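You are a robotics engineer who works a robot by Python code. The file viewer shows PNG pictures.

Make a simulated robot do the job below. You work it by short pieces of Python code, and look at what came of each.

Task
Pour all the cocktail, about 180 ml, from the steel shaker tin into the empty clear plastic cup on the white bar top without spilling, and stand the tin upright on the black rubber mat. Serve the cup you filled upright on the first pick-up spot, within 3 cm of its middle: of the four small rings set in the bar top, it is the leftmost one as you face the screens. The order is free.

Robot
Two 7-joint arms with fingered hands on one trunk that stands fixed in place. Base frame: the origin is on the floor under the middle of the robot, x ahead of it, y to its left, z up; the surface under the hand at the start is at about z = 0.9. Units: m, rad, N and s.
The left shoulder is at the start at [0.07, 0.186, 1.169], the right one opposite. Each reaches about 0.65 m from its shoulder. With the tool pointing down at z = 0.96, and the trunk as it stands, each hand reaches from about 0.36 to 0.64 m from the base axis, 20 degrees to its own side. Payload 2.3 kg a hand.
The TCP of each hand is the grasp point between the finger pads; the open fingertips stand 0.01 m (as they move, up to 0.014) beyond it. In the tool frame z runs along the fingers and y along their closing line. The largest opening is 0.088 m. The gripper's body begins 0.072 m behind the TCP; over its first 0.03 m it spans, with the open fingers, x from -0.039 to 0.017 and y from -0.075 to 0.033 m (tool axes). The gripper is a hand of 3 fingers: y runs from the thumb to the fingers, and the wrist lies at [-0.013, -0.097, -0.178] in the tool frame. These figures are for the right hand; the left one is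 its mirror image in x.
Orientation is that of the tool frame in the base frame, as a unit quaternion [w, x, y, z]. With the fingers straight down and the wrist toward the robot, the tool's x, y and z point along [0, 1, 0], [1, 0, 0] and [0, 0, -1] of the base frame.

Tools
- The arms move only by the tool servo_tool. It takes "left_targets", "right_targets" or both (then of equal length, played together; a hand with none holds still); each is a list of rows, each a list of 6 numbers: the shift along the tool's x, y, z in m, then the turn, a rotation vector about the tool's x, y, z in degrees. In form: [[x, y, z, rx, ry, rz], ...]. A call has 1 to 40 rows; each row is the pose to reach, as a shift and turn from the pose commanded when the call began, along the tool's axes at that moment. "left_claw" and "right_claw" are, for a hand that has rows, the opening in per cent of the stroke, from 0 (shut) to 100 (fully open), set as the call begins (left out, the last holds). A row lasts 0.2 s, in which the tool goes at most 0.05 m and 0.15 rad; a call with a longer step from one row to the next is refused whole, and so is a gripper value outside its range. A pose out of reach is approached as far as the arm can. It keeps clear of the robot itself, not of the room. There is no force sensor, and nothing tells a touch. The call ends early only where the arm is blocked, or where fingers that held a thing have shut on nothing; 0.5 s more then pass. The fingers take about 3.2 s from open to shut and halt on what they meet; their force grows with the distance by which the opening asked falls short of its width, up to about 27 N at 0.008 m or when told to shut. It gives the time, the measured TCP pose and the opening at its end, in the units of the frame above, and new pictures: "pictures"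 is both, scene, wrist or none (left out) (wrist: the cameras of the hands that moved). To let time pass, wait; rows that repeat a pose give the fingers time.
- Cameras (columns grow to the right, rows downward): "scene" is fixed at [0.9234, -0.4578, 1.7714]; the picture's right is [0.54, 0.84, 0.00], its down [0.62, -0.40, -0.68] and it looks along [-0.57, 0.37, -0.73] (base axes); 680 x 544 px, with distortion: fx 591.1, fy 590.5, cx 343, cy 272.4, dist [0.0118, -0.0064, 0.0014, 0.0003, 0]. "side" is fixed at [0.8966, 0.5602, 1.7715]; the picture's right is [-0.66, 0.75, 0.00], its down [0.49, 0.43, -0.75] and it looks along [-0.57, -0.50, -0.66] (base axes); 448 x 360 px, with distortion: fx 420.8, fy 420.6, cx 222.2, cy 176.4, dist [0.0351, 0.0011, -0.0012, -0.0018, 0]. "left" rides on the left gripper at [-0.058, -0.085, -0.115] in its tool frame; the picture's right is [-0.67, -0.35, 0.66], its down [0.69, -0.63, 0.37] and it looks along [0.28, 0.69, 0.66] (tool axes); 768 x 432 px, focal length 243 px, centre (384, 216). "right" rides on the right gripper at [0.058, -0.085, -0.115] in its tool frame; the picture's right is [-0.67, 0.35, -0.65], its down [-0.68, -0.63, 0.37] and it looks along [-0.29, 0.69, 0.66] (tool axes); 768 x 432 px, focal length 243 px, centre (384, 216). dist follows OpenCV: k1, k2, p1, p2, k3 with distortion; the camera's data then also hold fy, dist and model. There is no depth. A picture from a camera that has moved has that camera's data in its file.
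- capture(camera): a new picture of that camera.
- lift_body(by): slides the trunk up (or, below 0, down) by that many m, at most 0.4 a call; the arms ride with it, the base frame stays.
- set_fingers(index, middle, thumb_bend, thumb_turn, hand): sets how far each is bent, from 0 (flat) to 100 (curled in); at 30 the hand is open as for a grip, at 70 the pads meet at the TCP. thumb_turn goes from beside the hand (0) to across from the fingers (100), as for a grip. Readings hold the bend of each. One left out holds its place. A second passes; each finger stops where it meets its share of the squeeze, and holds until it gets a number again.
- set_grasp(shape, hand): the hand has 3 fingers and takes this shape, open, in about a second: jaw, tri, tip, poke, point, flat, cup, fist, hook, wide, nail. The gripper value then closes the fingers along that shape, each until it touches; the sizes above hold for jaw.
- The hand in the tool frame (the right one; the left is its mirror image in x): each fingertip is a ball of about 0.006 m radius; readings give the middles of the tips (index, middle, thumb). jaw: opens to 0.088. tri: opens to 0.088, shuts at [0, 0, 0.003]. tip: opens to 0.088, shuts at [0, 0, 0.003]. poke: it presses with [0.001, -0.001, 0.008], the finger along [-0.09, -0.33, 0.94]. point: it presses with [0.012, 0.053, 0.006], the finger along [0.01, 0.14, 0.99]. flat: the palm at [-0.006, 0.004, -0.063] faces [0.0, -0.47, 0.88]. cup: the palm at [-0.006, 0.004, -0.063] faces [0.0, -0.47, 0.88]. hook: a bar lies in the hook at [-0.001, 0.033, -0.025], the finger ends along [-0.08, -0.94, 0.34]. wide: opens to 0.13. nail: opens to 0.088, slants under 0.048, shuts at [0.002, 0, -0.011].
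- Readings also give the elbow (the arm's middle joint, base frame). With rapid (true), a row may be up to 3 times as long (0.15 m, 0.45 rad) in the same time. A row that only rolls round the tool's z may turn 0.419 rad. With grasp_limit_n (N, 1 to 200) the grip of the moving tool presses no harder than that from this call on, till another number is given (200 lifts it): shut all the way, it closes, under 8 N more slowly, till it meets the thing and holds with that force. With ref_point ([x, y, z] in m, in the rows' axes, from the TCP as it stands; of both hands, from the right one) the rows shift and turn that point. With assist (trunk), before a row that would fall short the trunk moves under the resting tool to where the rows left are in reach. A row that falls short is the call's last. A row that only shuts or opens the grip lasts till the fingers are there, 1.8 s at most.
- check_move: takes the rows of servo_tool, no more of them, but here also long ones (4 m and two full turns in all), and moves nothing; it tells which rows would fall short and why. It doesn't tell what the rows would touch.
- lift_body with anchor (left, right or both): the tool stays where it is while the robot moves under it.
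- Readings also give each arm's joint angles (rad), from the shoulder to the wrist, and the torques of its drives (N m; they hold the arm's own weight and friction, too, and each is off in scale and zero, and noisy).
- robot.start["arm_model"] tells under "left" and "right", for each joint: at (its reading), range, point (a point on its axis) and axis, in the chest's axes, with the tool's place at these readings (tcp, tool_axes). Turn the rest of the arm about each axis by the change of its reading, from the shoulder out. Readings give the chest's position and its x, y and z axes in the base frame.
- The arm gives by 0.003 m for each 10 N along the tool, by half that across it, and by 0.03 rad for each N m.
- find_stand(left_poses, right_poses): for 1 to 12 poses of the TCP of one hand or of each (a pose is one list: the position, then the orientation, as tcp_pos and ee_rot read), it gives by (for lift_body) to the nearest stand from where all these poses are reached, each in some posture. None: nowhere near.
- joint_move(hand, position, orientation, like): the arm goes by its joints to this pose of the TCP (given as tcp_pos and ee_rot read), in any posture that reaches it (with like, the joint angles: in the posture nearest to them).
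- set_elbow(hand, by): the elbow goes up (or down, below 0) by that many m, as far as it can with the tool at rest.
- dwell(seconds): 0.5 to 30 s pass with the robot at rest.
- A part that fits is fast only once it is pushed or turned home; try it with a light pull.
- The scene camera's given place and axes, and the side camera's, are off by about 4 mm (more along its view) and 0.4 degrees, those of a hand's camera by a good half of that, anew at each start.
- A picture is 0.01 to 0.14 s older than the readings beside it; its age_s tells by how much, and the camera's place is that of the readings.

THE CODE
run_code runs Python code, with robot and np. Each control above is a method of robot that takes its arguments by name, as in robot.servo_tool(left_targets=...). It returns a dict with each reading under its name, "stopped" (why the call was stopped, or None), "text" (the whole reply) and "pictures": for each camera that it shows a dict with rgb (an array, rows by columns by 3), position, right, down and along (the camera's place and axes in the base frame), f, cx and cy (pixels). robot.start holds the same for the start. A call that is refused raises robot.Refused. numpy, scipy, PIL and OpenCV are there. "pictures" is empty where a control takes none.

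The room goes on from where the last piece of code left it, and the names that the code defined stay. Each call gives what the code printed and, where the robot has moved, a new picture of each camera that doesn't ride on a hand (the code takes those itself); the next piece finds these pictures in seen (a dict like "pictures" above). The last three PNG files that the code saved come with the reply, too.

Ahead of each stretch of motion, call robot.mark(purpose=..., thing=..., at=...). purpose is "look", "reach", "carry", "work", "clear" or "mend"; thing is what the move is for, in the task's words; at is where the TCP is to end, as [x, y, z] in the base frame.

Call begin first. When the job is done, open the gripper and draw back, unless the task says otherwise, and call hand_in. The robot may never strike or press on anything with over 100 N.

Request:
begin()

```text
The code runs in /workdir/runs/start0.
time: 0.0
left_tcp_pos: [0.3942, 0.0666, 1.252]
left_ee_rot: [-0.001, 0.707, 0.707, 0.001]
left_gripper_width: 0.0876
left_shape: jaw
left_bend: [30.0, 30.0, 30.0, 97.0]
left_fingertips: [[-0.0051, 0.0487, 0.0015], [0.0093, 0.0499, 0.0031], [0.0, -0.0503, 0.0014]]
left_joint angles: [2.597, 0.377, 1.332, 1.449, 1.93, 1.524, -2.119]
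left_joint torques: [4.33, 0.39, 2.24, -1.61, -0.27, -0.18, 0.01]
left_elbow: [0.1857, 0.2495, 1.3558]
right_tcp_pos: [0.3723, -0.2608, 1.2436]
right_ee_rot: [-0.002, 0.707, 0.707, 0.0]
right_gripper_width: 0.0876
right_shape: jaw
right_bend: [30.0, 30.0, 30.0, 97.0]
right_fingertips: [[0.0048, 0.0488, 0.0017], [-0.0086, 0.0494, 0.0027], [-0.0005, -0.0505, 0.0005]]
right_joint angles: [2.972, 0.925, 0.845, 1.628, -1.148, -1.471, 0.522]
right_joint torques: [3.28, -3.08, 2.31, -1.3, -0.18, 0.36, 0.0]
right_elbow: [0.112, -0.3599, 1.3129]
trunk travel left (down, up): [-0.727, 0.113]
chest position: [0.0036, -0.0011, 1.1683]
chest axes: [[1.0, -0.0002, -0.0036], [0.0002, 1.0, 0.0015], [0.0036, -0.0015, 1.0]]
at 0 s; pictures: scene, side
```

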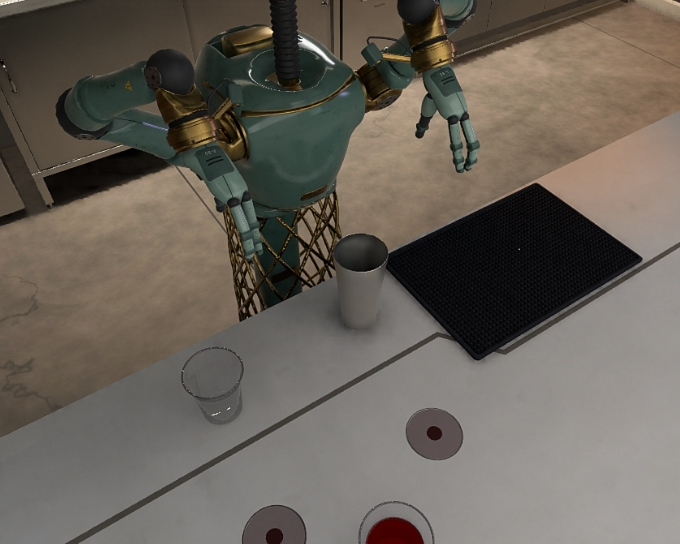

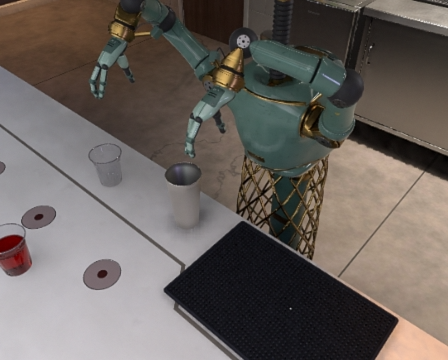

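```python
import json, cv2
from PIL import Image
s=robot.start
for k,v in s.items():
    if k not in ('pictures','text'): print(k, v)
P0={}
for c in ['scene','side','left','right']:
    r=robot.capture(camera=c)
    p=r['pictures'][c]; P0[c]=p
    print(c,{k:v for k,v in p.items() if k!='rgb'})
    Image.fromarray(p['rgb']).save(f'{c}0.png')
Image.fromarray(P0['scene']['rgb']).resize((1360,1088),Image.LANCZOS).save('scene0b.png')
```

```text
stopped None
time 0.0
left_tcp_pos [0.3942, 0.0666, 1.252]
left_ee_rot [-0.001, 0.707, 0.707, 0.001]
left_gripper_width 0.0876
left_shape jaw
left_bend [30.0, 30.0, 30.0, 97.0]
left_fingertips [[-0.0051, 0.0487, 0.0015], [0.0093, 0.0499, 0.0031], [0.0, -0.0503, 0.0014]]
left_joint angles [2.597, 0.377, 1.332, 1.449, 1.93, 1.524, -2.119]
left_joint torques [4.33, 0.39, 2.24, -1.61, -0.27, -0.18, 0.01]
left_elbow [0.1857, 0.2495, 1.3558]
right_tcp_pos [0.3723, -0.2608, 1.2436]
right_ee_rot [-0.002, 0.707, 0.707, 0.0]
right_gripper_width 0.0876
right_shape jaw
right_bend [30.0, 30.0, 30.0, 97.0]
right_fingertips [[0.0048, 0.0488, 0.0017], [-0.0086, 0.0494, 0.0027], [-0.0005, -0.0505, 0.0005]]
right_joint angles [2.972, 0.925, 0.845, 1.628, -1.148, -1.471, 0.522]
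right_joint torques [3.28, -3.08, 2.31, -1.3, -0.18, 0.36, 0.0]
right_elbow [0.112, -0.3599, 1.3129]
trunk travel left (down, up) [-0.727, 0.113]
chest position [0.0036, -0.0011, 1.1683]
chest axes [[1.0, -0.0002, -0.0036], [0.0002, 1.0, 0.0015], [0.0036, -0.0015, 1.0]]
arm_model {'left': {'at': [2.5974, 0.37629, 1.33169, 1.44862, 1.92981, 1.52455, -2.1197], 'range': [[-1.15192, 2.96706], [-0.40143, 2.56563], [-2.56563, 2.56563], [0.03491, 2.51327], [-2.86234, 2.86234], [-2.00713, 2.00713], [-3.00197, 3.00197]], 'point': [[0.0657, 0.134, -0.0002], [0.0657, 0.1877, -0.0003], [0.0986, 0.213, 0.0544], [0.1842, 0.2512, 0.1863], [0.2239, 0.2046, 0.223], [0.2874, 0.0823, 0.2634], [0.3208, 0.0823, 0.2197]], 'axis': [[0.0, -1.0, 0.0015], [-0.8574, 0.0008, 0.5146], [-0.4786, -0.3686, -0.7969], [0.7883, 0.2194, -0.5749], [-0.4422, 0.8517, -0.2813], [0.6776, 0.5227, 0.5173], [-0.6075, 0.0013, 0.7944]], 'slides': [False, False, False, False, False, False, False], 'tcp': [0.3855, 0.0694, 0.0863], 'tool_axes': [[-0.0001, 1.0, -0.0017], [1.0, 0.0001, 0.0071], [0.0071, -0.0017, -1.0]]}, 'right': {'at': [2.97212, 0.9245, 0.84544, 1.62804, -1.14878, -1.47201, 0.5222], 'range': [[-1.15192, 2.96706], [-0.40143, 2.56563], [-2.56563, 2.56563], [0.03491, 2.51327], [-2.86234, 2.86234], [-2.00713, 2.00713], [-3.00197, 3.00197]], 'point': [[0.0657, -0.1304, 0.0002], [0.0657, -0.1842, 0.0002], [0.0726, -0.2389, 0.0411], [0.1058, -0.3562, 0.1474], [0.1595, -0.3404, 0.1918], [0.2667, -0.2692, 0.2556], [0.3, -0.2692, 0.2118]], 'axis': [[0.0, -1.0, 0.0015], [0.9863, -0.0003, -0.1651], [0.0994, -0.7974, 0.5952], [-0.6506, 0.4005, 0.6453], [0.746, 0.4963, 0.4441], [0.3963, -0.8667, 0.3028], [0.6061, -0.0007, -0.7954]], 'slides': [False, False, False, False, False, False, False], 'tcp': [0.3645, -0.2566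, 0.0782], 'tool_axes': [[0.0004, 1.0, -0.0005], [1.0, -0.0004, 0.0054], [0.0054, -0.0005, -1.0]]}}
scene {'position': array([ 0.9234, -0.4578,  1.7714]), 'right': array([0.5434, 0.8395, 0.    ]), 'down': array([ 0.6159, -0.3987, -0.6795]), 'along': array([-0.5705,  0.3693, -0.7336]), 'f': 591.1, 'cx': 343.0, 'cy': 272.4, 'fy': 590.5, 'dist': array([ 0.0118, -0.0064,  0.0014,  0.0003,  0.    ]), 'model': 'radial', 'age_s': 0.077}
side {'position': array([0.8966, 0.5602, 1.7715]), 'right': array([-0.6616,  0.7498,  0.    ]), 'down': array([ 0.4919,  0.434 , -0.7548]), 'along': array([-0.566 , -0.4994, -0.656 ]), 'f': 420.8, 'cx': 222.2, 'cy': 176.4, 'fy': 420.6, 'dist': array([ 0.0351,  0.0011, -0.0012, -0.0018,  0.    ]), 'model': 'radial', 'age_s': 0.086}
left {'position': array([0.3096, 0.0075, 1.3696]), 'right': array([-0.3494, -0.6693, -0.6558]), 'down': array([-0.6288,  0.6863, -0.3655]), 'along': array([ 0.6946,  0.2847, -0.6606]), 'f': 242.8, 'cx': 384.0, 'cy': 216.0, 'age_s': 0.079}
right {'position': array([ 0.2893, -0.2022,  1.3586]), 'right': array([ 0.3498, -0.6722,  0.6525]), 'down': array([-0.6302, -0.6842, -0.367 ]), 'along': array([ 0.6931, -0.2829, -0.663 ]), 'f': 242.8, 'cx': 384.0, 'cy': 216.0, 'age_s': 0.1}
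at 0 s; pictures: left0.png, right0.png, scene0b.png
```

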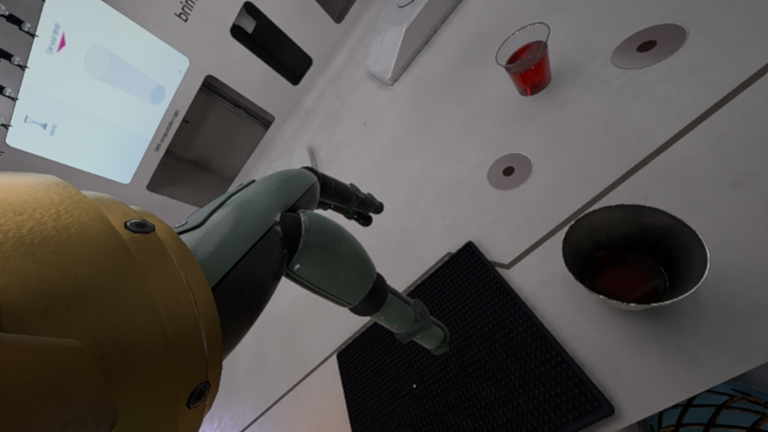

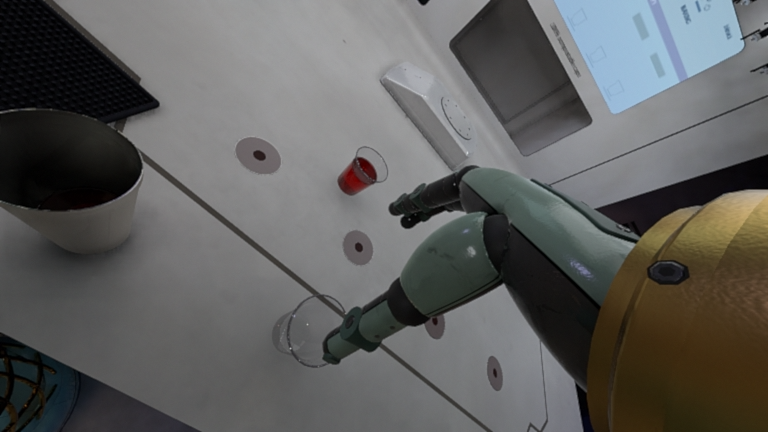

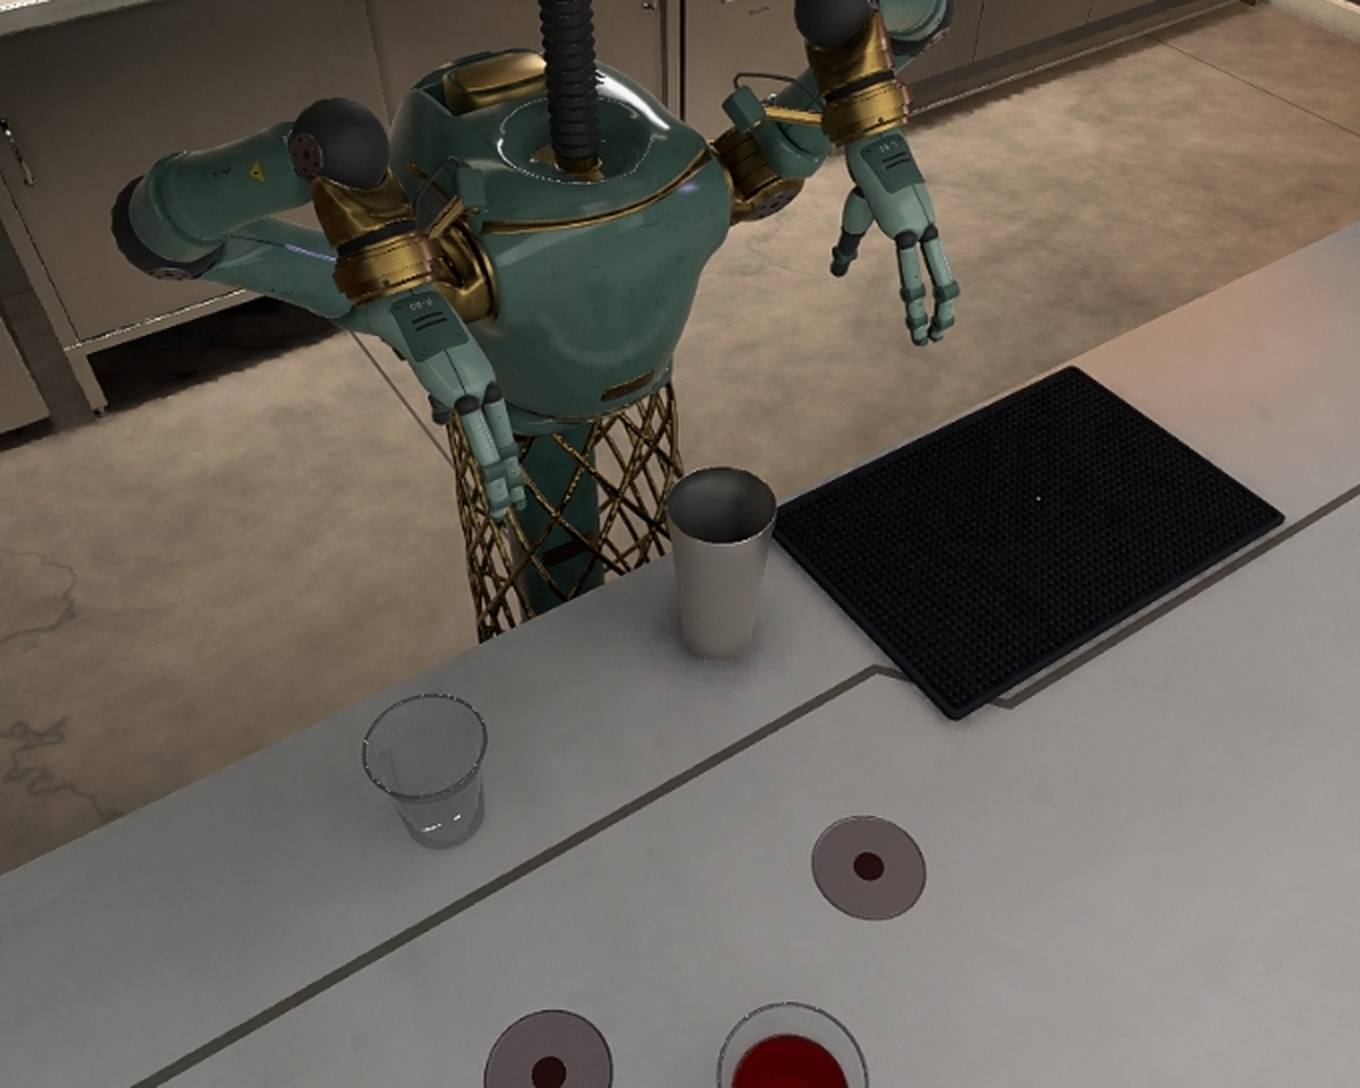

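```python
from scipy.spatial.transform import Rotation as Rot
from scipy.optimize import least_squares
def Kd(p):
    K=np.array([[p['f'],0,p['cx']],[0,p.get('fy',p['f']),p['cy']],[0,0,1.]])
    return K,np.array(p.get('dist',np.zeros(5)),float)
def Rc(p):
    M=np.array([p['right'],p['down'],p['along']],float)
    u,_,vt=np.linalg.svd(M); return u@vt
def ray(p,uv):
    K,d=Kd(p); n=cv2.undistortPoints(np.array([[uv]],float),K,d)[0,0]
    v=Rc(p).T@np.array([n[0],n[1],1]); return np.array(p['position']),v/np.linalg.norm(v)
def proj(p,X):
    K,d=Kd(p); X=np.atleast_2d(X).astype(float)
    Xc=(X-p['position'])@Rc(p).T
    return cv2.projectPoints(Xc,np.zeros(3),np.zeros(3),K,d)[0][:,0]
def onz(p,uv,z):
    o,v=ray(p,uv); return o+v*(z-o[2])/v[2]
def tri(obs):
    A=np.zeros((3,3));b=np.zeros(3)
    for p,uv in obs:
        o,v=ray(p,uv);M=np.eye(3)-np.outer(v,v);A+=M;b+=M@o
    X=np.linalg.solve(A,b)
    return X,[np.round(proj(p,X)[0]-uv,1) for p,uv in obs]
def crop(p,box,sc,name=None,gain=1.0,pts=None):
    im=Image.fromarray(np.clip(p['rgb']*gain,0,255).astype(np.uint8)).crop(box).resize(((box[2]-box[0])*sc,(box[3]-box[1])*sc),Image.BICUBIC)
    a=np.array(im)
    if pts is not None:
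        for u,v in pts:
            cv2.circle(a,(int(round((u-box[0]+.5)*sc)),int(round((v-box[1]+.5)*sc))),1,(0,255,0),-1)
    if name: Image.fromarray(a).save(name)
    return a
S,D,L,R=[P0[c] for c in ['scene','side','left','right']]
print('ring1',tri([(S,(434,433)),(D,(102,274)),(L,(509,171.5)),(R,(259,155))]))
print('ring2',tri([(S,(274,536)),(D,(38.5,217)),(L,(647,46)),(R,(358.5,247))]))
print('ring3',onz(R,(434,321),.9),'ring4',onz(R,(495,373),.9))
for a,b in [((536,183),(397,320)),((642,259),None),((478,359),(164,291)),((386,258),(244,222))]:
    print('mat',onz(S,a,.905), tri([(S,a),(D,b)]) if b else None)
crop(S,(320,220,410,340),8,'a.png',1.5);crop(S,(165,335,260,435),8,'b.png',1.5);crop(D,(75,130,215,240),7,'c.png',1.2)
```

```text
ring1 (array([ 0.62222459, -0.08487155,  0.90371621]), [array([ 2.5, -0.8]), array([-2. , -0.7]), array([0.7, 0.8]), array([-1.1,  1.1])])
ring2 (array([ 0.62245452, -0.37594009,  0.90470032]), [array([ 1.9, -1.1]), array([-1.9, -0.4]), array([1.4, 0.5]), array([-0.8,  0.5])])
ring3 [ 0.61798913 -0.68072575  0.9       ] ring4 [ 0.62870868 -0.98885398  0.9       ]
mat [0.25514102 0.50832431 0.905     ] (array([0.24874872, 0.51903014, 0.89469235]), [array([0.2, 0.5]), array([ 0.3, -0.5])])
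mat [0.54866338 0.50969405 0.905     ] None
mat [0.55274642 0.06464844 0.905     ] (array([0.55025588, 0.06860056, 0.89833335]), [array([0.1, 0.2]), array([ 0.1, -0.1])])
mat [0.26374154 0.07389937 0.905     ] (array([0.25853574, 0.07560917, 0.90439755]), [array([-0.8, -1.6]), array([-0.7,  1.2])])
at 0 s; pictures: a.png, b.png, c.png
```

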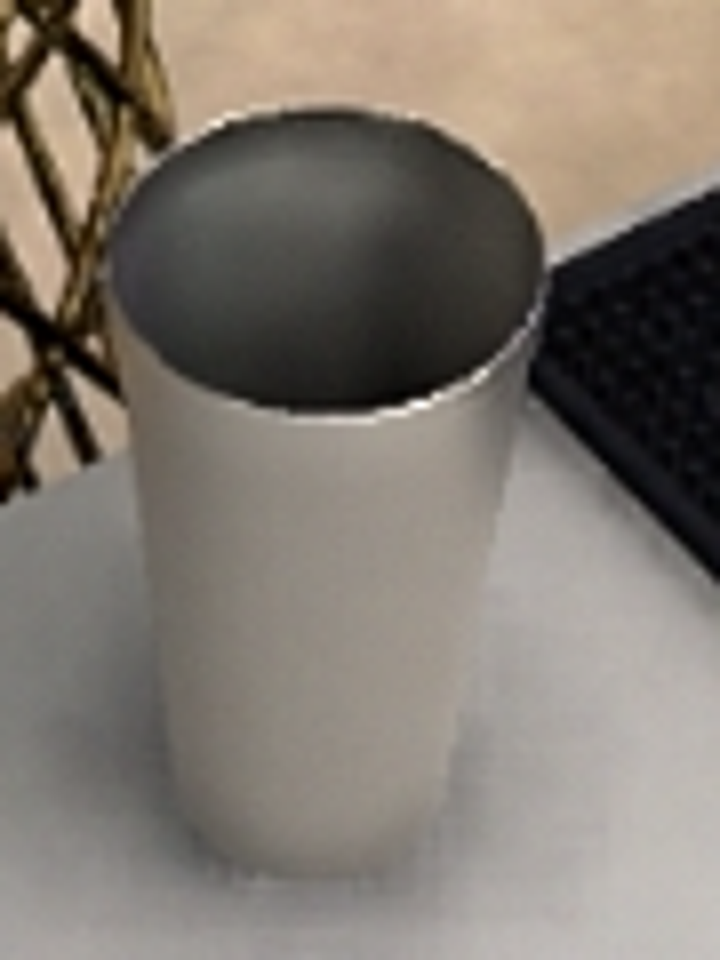

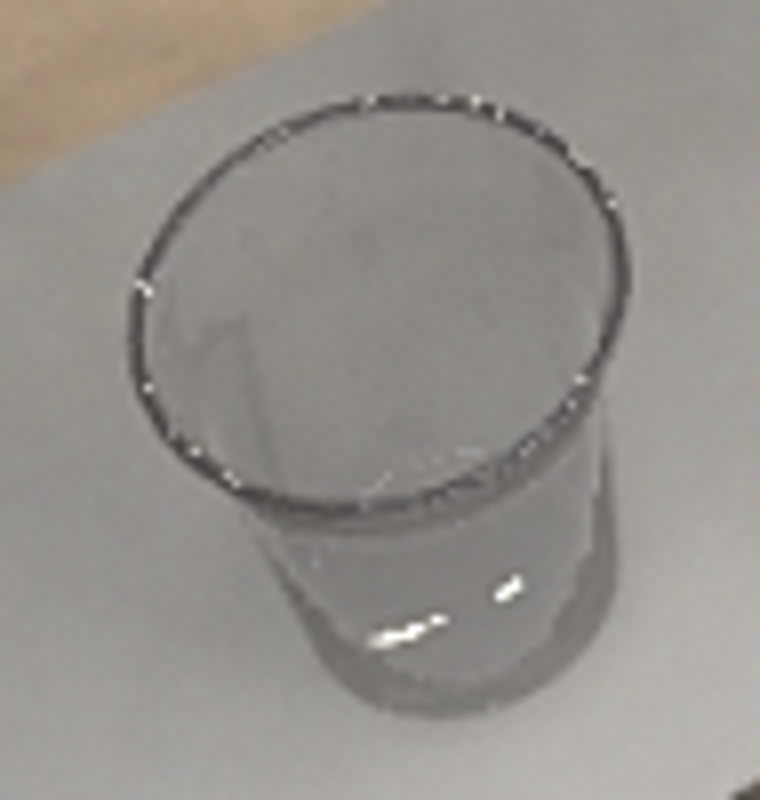

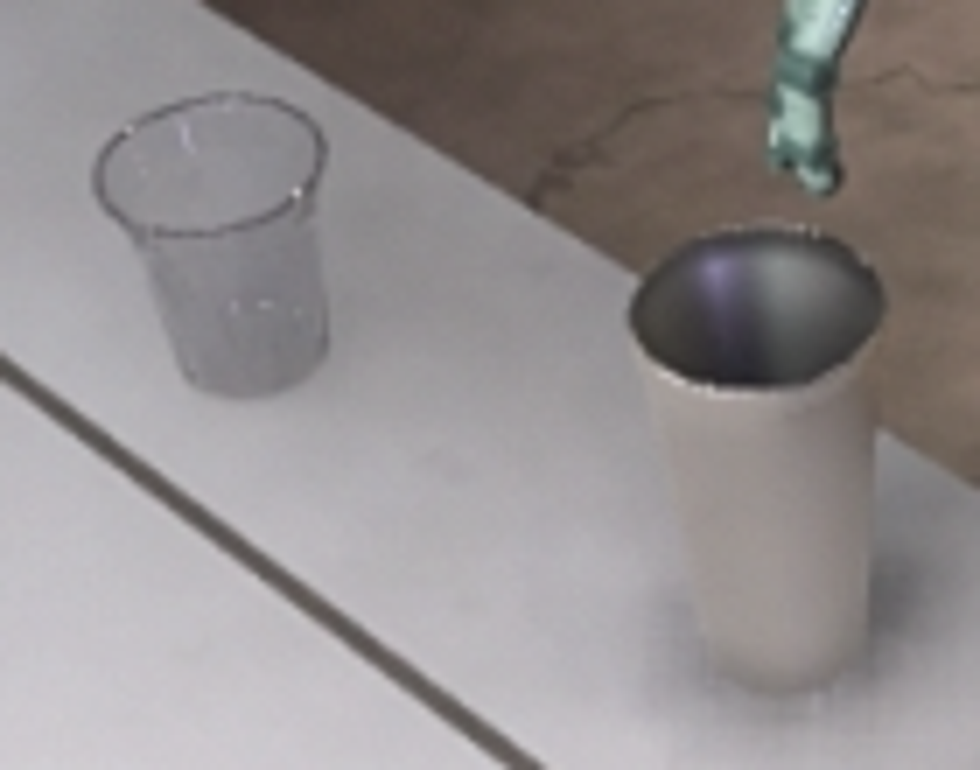

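```python
crop(L,(550,190,720,320),6,'a.png',2);crop(R,(0,95,160,265),6,'b.png',2);crop(R,(260,280,360,380),9,'c.png',1.7)
```

```text
at 0 s; pictures: a.png, b.png, c.png
```

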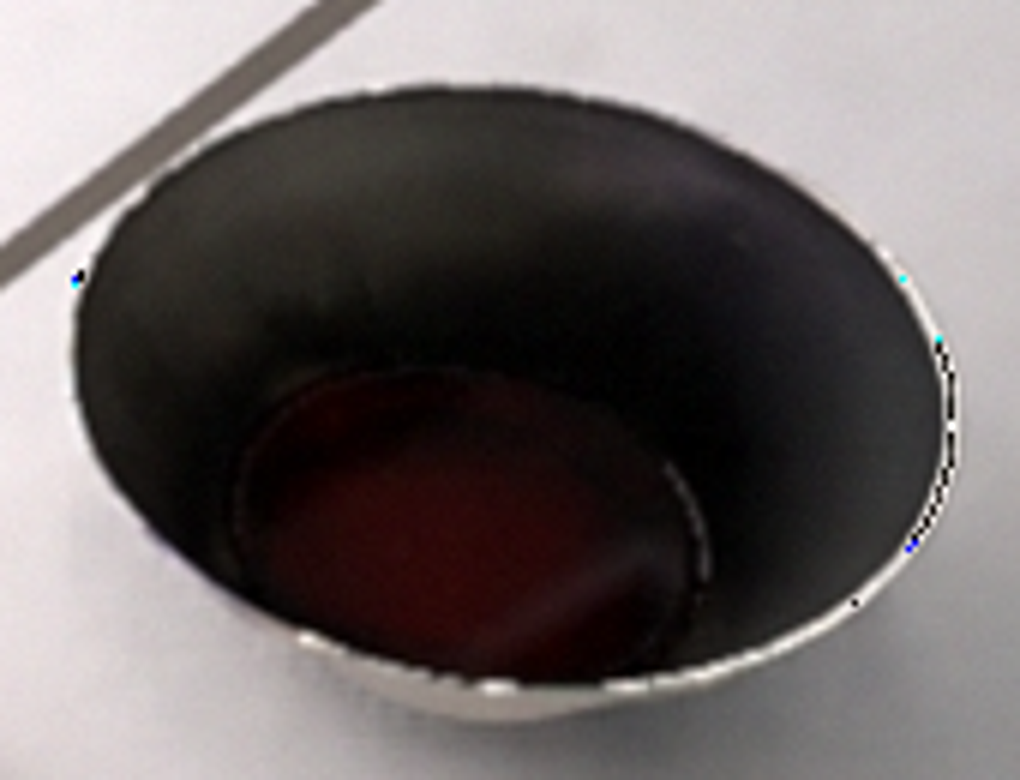

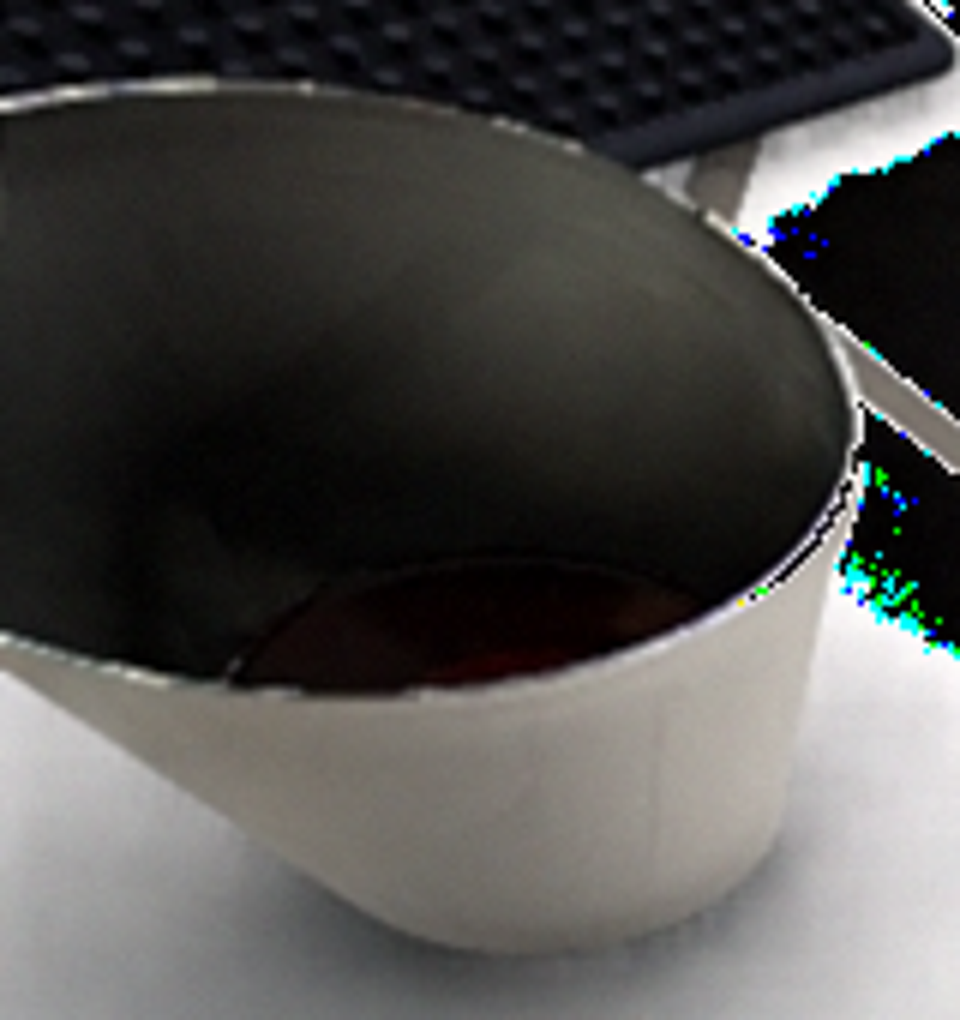

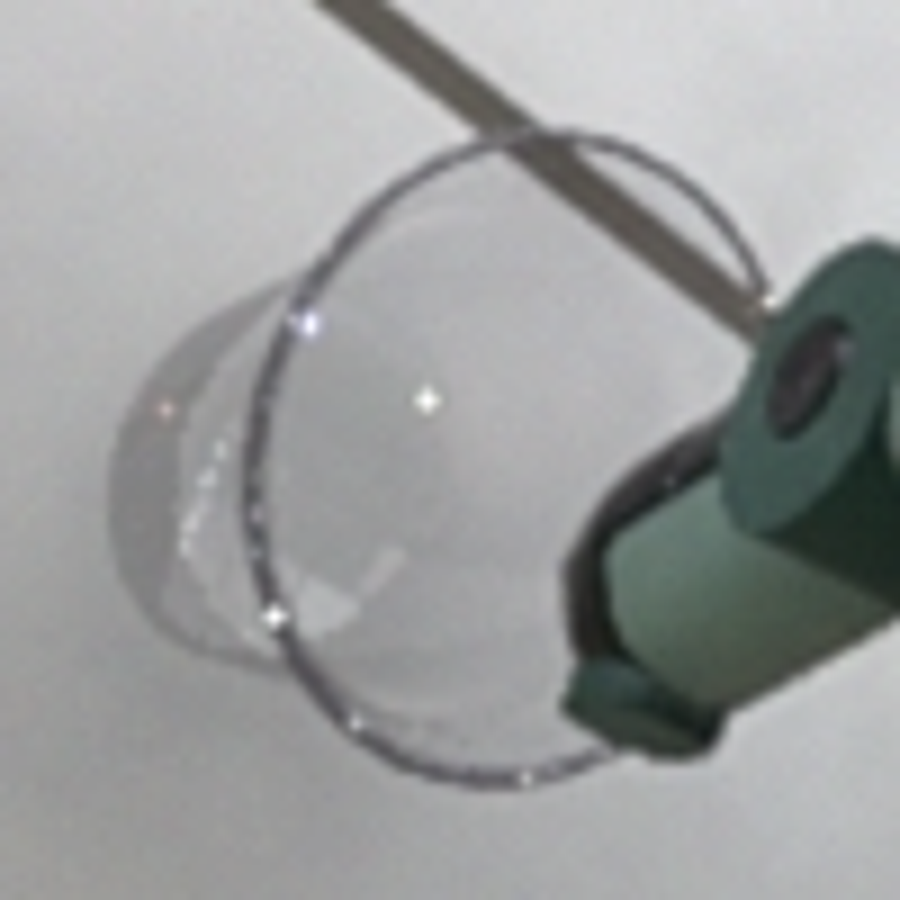

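```python
def crop(p,box,sc,name=None,gain=1.0,pts=None):
    im=Image.fromarray(np.clip(p['rgb'].astype(float)*gain,0,255).astype(np.uint8)).crop(box).resize(((box[2]-box[0])*sc,(box[3]-box[1])*sc),Image.BICUBIC)
    a=np.array(im)
    if pts is not None:
        for u,v in pts:
            if abs(u)<5000 and abs(v)<5000: cv2.circle(a,(int(round((u-box[0]+.5)*sc)),int(round((v-box[1]+.5)*sc))),1,(0,255,0),-1)
    if name: Image.fromarray(a).save(name)
    return a
def un(pts,o,sc): return np.array(pts,float)/sc+np.array(o)-.5
tinrim={'scene':un([(108,265),(140,180),(220,122),(330,103),(440,125),(520,190),(547,265),(520,340),(420,403),(330,417),(220,398),(140,335)],(320,220),8),
'side':un([(629,315),(665,260),(720,232),(790,226),(850,250),(884,300),(860,350),(800,385),(730,390),(670,375)],(75,130),7),
'left':un([(72,350),(140,190),(280,110),(470,83),(680,120),(850,225),(938,345),(950,440),(910,548),(780,648),(620,686),(495,687),(305,638),(150,535)],(550,190),6),
'right':un([(20,102),(200,82),(400,98),(570,145),(705,215),(810,310),(855,420),(820,530),(740,602),(600,665),(430,694),(200,688),(20,642)],(0,95),6)}
cuprim={'scene':un([(135,330),(175,220),(275,135),(400,100),(500,112),(580,165),(624,260),(585,385),(500,465),(370,510),(240,488),(150,400)],(165,335),8),
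'side':un([(97,180),(130,130),(230,97),(300,113),(324,150),(298,195),(230,229),(160,235),(115,215)],(75,130),7),
'right':un([(252,480),(300,310),(400,190),(545,135),(660,170),(760,285),(275,615),(355,722),(450,772),(530,778),(600,758)],(260,280),9)}
tinbase={'scene':un([(190,835),(240,870),(310,880),(380,868),(430,825)],(320,220),8),'side':un([(715,665),(745,688),(790,694),(835,678),(860,650)],(75,130),7),'right':un([(400,928),(470,948),(560,953),(660,932),(740,885),(775,840)],(0,95),6)}
cupbase={'scene':un([(335,680),(380,708),(440,718),(520,700),(585,650),(617,590)],(165,335),8),'side':un([(190,380),(240,398),(290,387),(325,355)],(75,130),7),'right':un([(107,490),(130,395),(190,325),(125,590),(180,650)],(260,280),9)}
ptsobs=[{'scene':(434,433),'side':(102,274),'left':(509,171.5),'right':(259,155)},{'scene':(274,536),'side':(38.5,217),'left':(647,46),'right':(358.5,247)}]
# refine the ring dot centres
def dot(p,uv,r=9):
    u,v=int(round(uv[0])),int(round(uv[1])); r=13
    a=p['rgb'][max(v-r,0):v+r+1,u-r:u+r+1,1].astype(float)
    lo=a[r-1:r+2,r-1:r+2].mean(); 
    from scipy import ndimage as ni
    hi=np.percentile(a,45)
    m=a<(lo+hi)/2; lab,_=ni.label(m); m=lab==lab[r,r]
    m2=ni.binary_dilation(m,iterations=1); w=np.clip((hi-a)/(hi-lo),0,1)*m2
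    yy,xx=np.mgrid[:a.shape[0],:a.shape[1]]
    return (u-r+(w*xx).sum()/w.sum(), v-r+(w*yy).sum()/w.sum())
for o in ptsobs:
    for c in o: o[c]=dot(P0[c],o[c])
print(ptsobs)
cams=['scene','side','left','right']
def adj(p,d):
    q=dict(p); M=Rc(p)@Rot.from_rotvec(d[3:]).as_matrix().T
    q['position']=p['position']+d[:3]; q['right'],q['down'],q['along']=M; return q
def circres(p,uvs,c,z,r):
    out=[]
    for uv in uvs:
        X=onz(p,uv,z); dd=X[:2]-c; Y=np.r_[c+dd/np.linalg.norm(dd)*r,z]
        t=np.r_[-dd[1],dd[0],0]/np.linalg.norm(dd)*1e-4
        a,b=proj(p,[Y,Y+t]); tt=(b-a)/np.linalg.norm(b-a); e=uv-a
        out.append(tt[0]*e[1]-tt[1]*e[0])
    return out
def f(x):
    C={c:adj(P0[c],x[6*i:6*i+6]) for i,c in enumerate(cams)}
    res=[]
    for i in range(4):
        k=1 if i<2 else .6
        res+=list(x[6*i:6*i+3]/(.003*k))+list(x[6*i+3:6*i+6]/(.005*k))
    y=x[24:]; zt=y[0]
    for c in tinrim: res+=list(np.array(circres(C[c],tinrim[c],y[1:3],y[3],y[4]))/.6)
    for c in tinbase: res+=list(np.array(circres(C[c],tinbase[c],y[1:3],zt,y[5]))/1.2)
    for c in cuprim: res+=list(np.array(circres(C[c],cuprim[c],y[6:8],y[8],y[9]))/.6)
    for c in cupbase: res+=list(np.array(circres(C[c],cupbase[c],y[6:8],zt,y[10]))/1.2)
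    for j,o in enumerate(ptsobs):
        for c in o: res+=list((proj(C[c],np.r_[y[11+2*j:13+2*j],zt+.001])[0]-o[c])/.4)
    return np.array(res)
x0=np.r_[np.zeros(24),.9,.35,-.06,1.07,.045,.03,.35,-.35,1.0,.045,.03,.622,-.085,.622,-.376]
sol=least_squares(f,x0,x_scale=.001)
np.set_printoptions(precision=4,suppress=True,linewidth=160)
print(sol.x[:24].reshape(4,6)); print(sol.x[24:]); print(np.sqrt(np.mean(sol.fun**2)), np.sqrt(np.diag(np.linalg.inv(sol.jac.T@sol.jac)))[24:])
CAL={c:sol.x[6*i:6*i+6] for i,c in enumerate(cams)}
C0={c:adj(P0[c],CAL[c]) for c in cams}
print('red cup', onz(C0['side'],(17,266),.9), onz(C0['right'],(350,183),.9))
print('edge',[onz(C0['scene'],u,sol.x[24]) for u in [(0,437),(240,321),(680,111)]])
```

```text
[{'scene': (np.float64(433.8904691655585), np.float64(432.80324343417556)), 'side': (np.float64(101.85234814487075), np.float64(273.56178496934456)), 'left': (np.float64(508.1393335572223), np.float64(170.82521735885666)), 'right': (np.float64(258.9991884326813), np.float64(155.02418139357704))}, {'scene': (np.float64(273.9993979965325), np.float64(536.1369437487959)), 'side': (np.float64(38.35970548862115), np.float64(216.5530455153949)), 'left': (np.float64(646.4029830447004), np.float64(45.660712666606216)), 'right': (np.float64(358.40344011649074), np.float64(246.9031670913724))}]
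[[ 0.0019  0.0005  0.0039  0.0008 -0.0022 -0.0073]
 [ 0.0003 -0.0029 -0.0017 -0.0008 -0.0061  0.0008]
 [-0.0018  0.0003  0.0007  0.0022  0.0013  0.0022]
 [ 0.001   0.0006 -0.0015  0.0007  0.0009  0.0002]]
[ 0.9023  0.3638 -0.0514  1.0774  0.0454  0.0312  0.3973 -0.3475  1.0089  0.0459  0.0316  0.6258 -0.0837  0.6253 -0.3753]
0.4584256961339717 [0.0023 0.0013 0.0013 0.0018 0.0002 0.0006 0.0014 0.0016 0.002  0.0002 0.0006 0.0016 0.0015 0.0016 0.0018]
red cup [ 0.7499 -0.2638  0.9   ] [ 0.7629 -0.2632  0.9   ]
edge [array([ 0.2509, -0.6656,  0.9023]), array([ 0.2504, -0.2415,  0.9023]), array([0.254 , 1.0689, 0.9023])]
at 0 s; pictures: none, as the robot has not moved
```

```python
def q2R(q): return Rot.from_quat([q[1],q[2],q[3],q[0]]).as_matrix()
def R2q(M):
    q=Rot.from_matrix(M).as_quat(); return [float(q[3]),float(q[0]),float(q[1]),float(q[2])]
def pose(r,h): return np.array(r[h+'_tcp_pos']),q2R(r[h+'_ee_rot'])
pl,Rl=pose(s,'left'); pr,Rr=pose(s,'right')
g=np.array([[0,y,z] for y in np.arange(-.06,.061,.02) for z in np.arange(-.1,.001,.02)])
crop(C0['scene'],(360,0,510,190),6,'a.png',1.5,proj(C0['scene'],pl+g@Rl.T))
crop(C0['side'],(170,20,280,170),7,'b.png',1.3,proj(C0['side'],pl+g@Rl.T))
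crop(C0['side'],(75,0,175,110),9,'c.png',1.3,proj(C0['side'],pr+g@Rr.T))
```

```text
at 0 s; pictures: a.png, b.png, c.png
```

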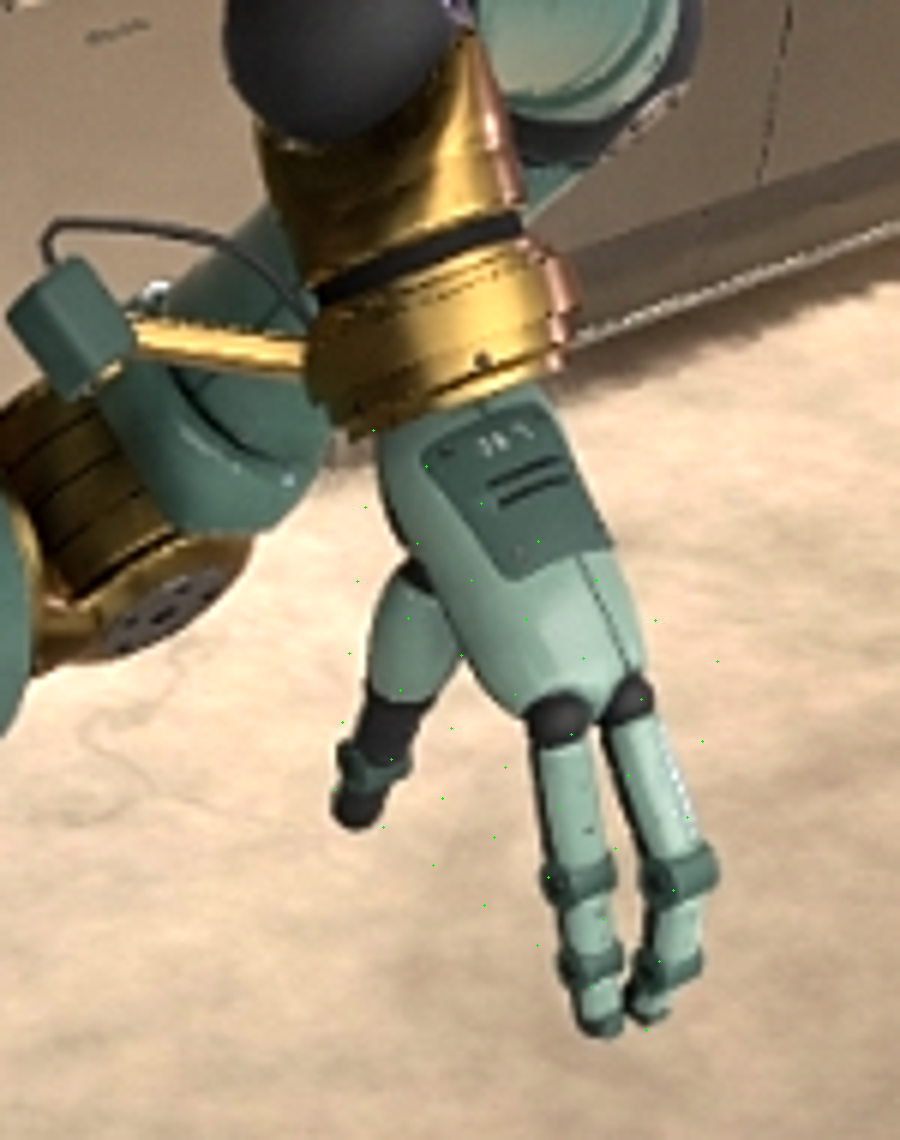

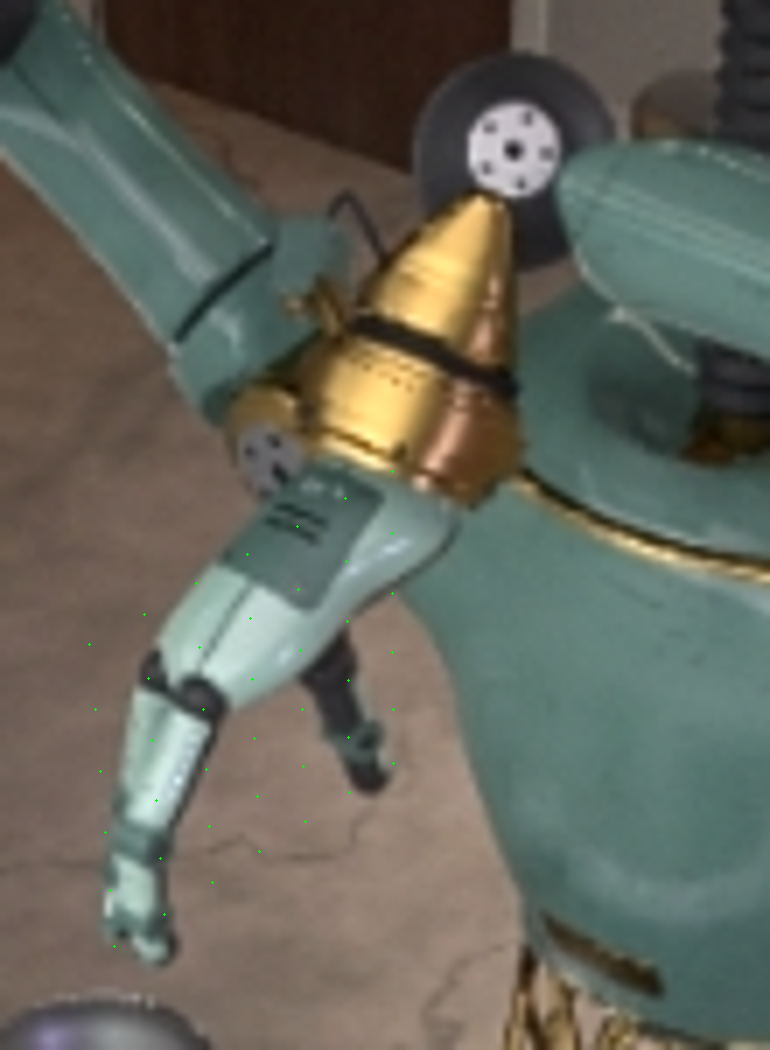

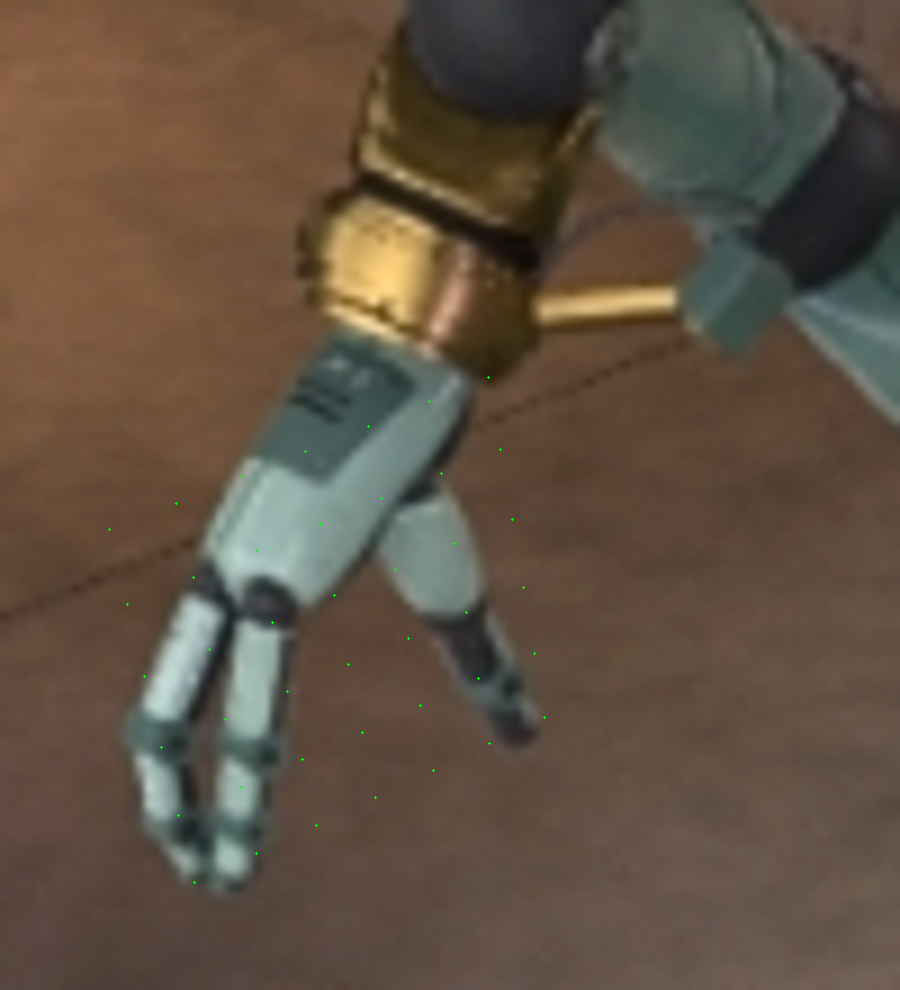

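```python
def onplane(p,uv,o0,Rm,x):
    o,v=ray(p,uv); o=Rm.T@(o-o0); v=Rm.T@v; return o+v*(x-o[0])/v[0]
for n,a,b in [('mid knuckle',(628,698),(198,700)),('mid pip',(680,872),(140,838)),('mid dip',(670,962),(135,922)),('mid tip',(648,1003),(155,945)),('thumb ip',(373,765),(357,742)),('thumb tip',(357,805),(368,773)),('thumb mcp',(398,705),(330,660)),('idx knuckle',(558,720),(160,675))]:
    X,e=tri([(C0['scene'],un(a,(360,0),6)),(C0['side'],un(b,(170,20),7))]); print(n,Rl.T@(X-pl),e)
for n,a,x in [('thumb base',(415,490),0),('thumb mcp',(455,615),0),('ip',(500,690),0),('tip',(517,725),0),('idx kn',(267,603),.005),('pip',(248,750),.007),('dip',(240,830),.006),('tip',(232,868),.005),('crotch',(378,545),0),('cam',(735,295),.06)]:
    print(n,onplane(C0['side'],un(a,(75,0),9),pr,Rr,x))
TIN=np.array([.3638,-.0514]);CUP=np.array([.3973,-.3475]);RING=np.array([.6258,-.0837]);ZT=.902
def silh(p,uv,c):
    o,v=ray(p,uv); t=np.dot(c-o[:2],v[:2])/np.dot(v[:2],v[:2]); X=o+t*v; return round(X[2]-ZT,4),round(np.linalg.norm(X[:2]-c),4)
print('tin',[silh(C0['scene'],u,TIN) for u in un([(125,420),(528,410),(147,580),(492,550),(165,720),(462,690),(177,800),(445,780)],(320,220),8)])
print('tinR',[silh(C0['right'],u,TIN) for u in un([(10,680),(130,755),(250,835),(340,892),(826,570),(805,700),(785,810)],(0,95),6)])
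print('cup',[silh(C0['scene'],u,CUP) for u in un([(243,510),(603,400),(262,550),(607,450),(295,610),(613,520),(325,665)],(165,335),8)])
print('cupD',[silh(C0['side'],u,CUP) for u in un([(130,240),(315,210),(150,275),(318,250),(165,320),(325,300),(180,365)],(75,130),7)])
crop(R,(325,135,400,205),12,'a.png',1.6);crop(L,(485,12,565,105),10,'b.png',1.6);crop(D,(0,215,45,285),12,'c.png',1.2)
```

```text
mid knuckle [ 0.0077  0.0289 -0.0711] [array([0.1, 0.3]), array([ 0.1, -0.2])]
mid pip [ 0.0078  0.0542 -0.0385] [array([0. , 0.1]), array([ 0. , -0.1])]
mid dip [ 0.0079  0.0575 -0.0131] [array([0.5, 1.1]), array([ 0.4, -0.7])]
mid tip [0.0079 0.0518 0.0005] [array([-0. , -0.1]), array([-0. ,  0.1])]
thumb ip [-0.001  -0.0452 -0.0155] [array([0.1, 0.2]), array([ 0.1, -0.2])]
thumb tip [-0.001  -0.0497 -0.0014] [array([0., 0.]), array([ 0., -0.])]
thumb mcp [-0.0053 -0.0362 -0.0431] [array([-0.7, -2.1]), array([-0.6,  1.4])]
idx knuckle [-0.0102  0.0255 -0.0699] [array([0.1, 0.3]), array([ 0.1, -0.2])]
thumb base [ 0.     -0.0308 -0.0785]
thumb mcp [ 0.     -0.0363 -0.0405]
ip [ 0.     -0.0467 -0.0138]
tip [ 0.     -0.0503 -0.0015]
idx kn [ 0.005   0.0235 -0.0682]
pip [ 0.007   0.0395 -0.0332]
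dip [ 0.006   0.0465 -0.0122]
tip [ 0.005   0.0508 -0.0022]
crotch [ 0.     -0.0162 -0.0682]
cam [ 0.06   -0.098  -0.1267]
tin [(np.float64(0.1257), np.float64(0.0427)), (np.float64(0.1333), np.float64(0.0437)), (np.float64(0.0726), np.float64(0.0382)), (np.float64(0.0868), np.float64(0.0383)), (np.float64(0.0228), np.float64(0.0343)), (np.float64(0.0374), np.float64(0.0338)), (np.float64(-0.0072), np.float64(0.0315)), (np.float64(0.004), np.float64(0.0313))]
tinR [(np.float64(0.1228), np.float64(0.0425)), (np.float64(0.0879), np.float64(0.0393)), (np.float64(0.0413), np.float64(0.0356)), (np.float64(-0.0022), np.float64(0.0317)), (np.float64(0.1217), np.float64(0.0413)), (np.float64(0.0588), np.float64(0.0373)), (np.float64(-0.0107), np.float64(0.0325))]
cup [(np.float64(0.0554), np.float64(0.0363)), (np.float64(0.0528), np.float64(0.0361)), (np.float64(0.0394), np.float64(0.0354)), (np.float64(0.0345), np.float64(0.0346)), (np.float64(0.0139), np.float64(0.0331)), (np.float64(0.008), np.float64(0.0325)), (np.float64(-0.0103), np.float64(0.031))]
cupD [(np.float64(0.0783), np.float64(0.0387)), (np.float64(0.0736), np.float64(0.0376)), (np.float64(0.0576), np.float64(0.0346)), (np.float64(0.0518), np.float64(0.0353)), (np.float64(0.0318), np.float64(0.0334)), (np.float64(0.0237), np.float64(0.0337)), (np.float64(0.0053), np.float64(0.0322))]
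at 0 s; pictures: a.png, b.png, c.png
```

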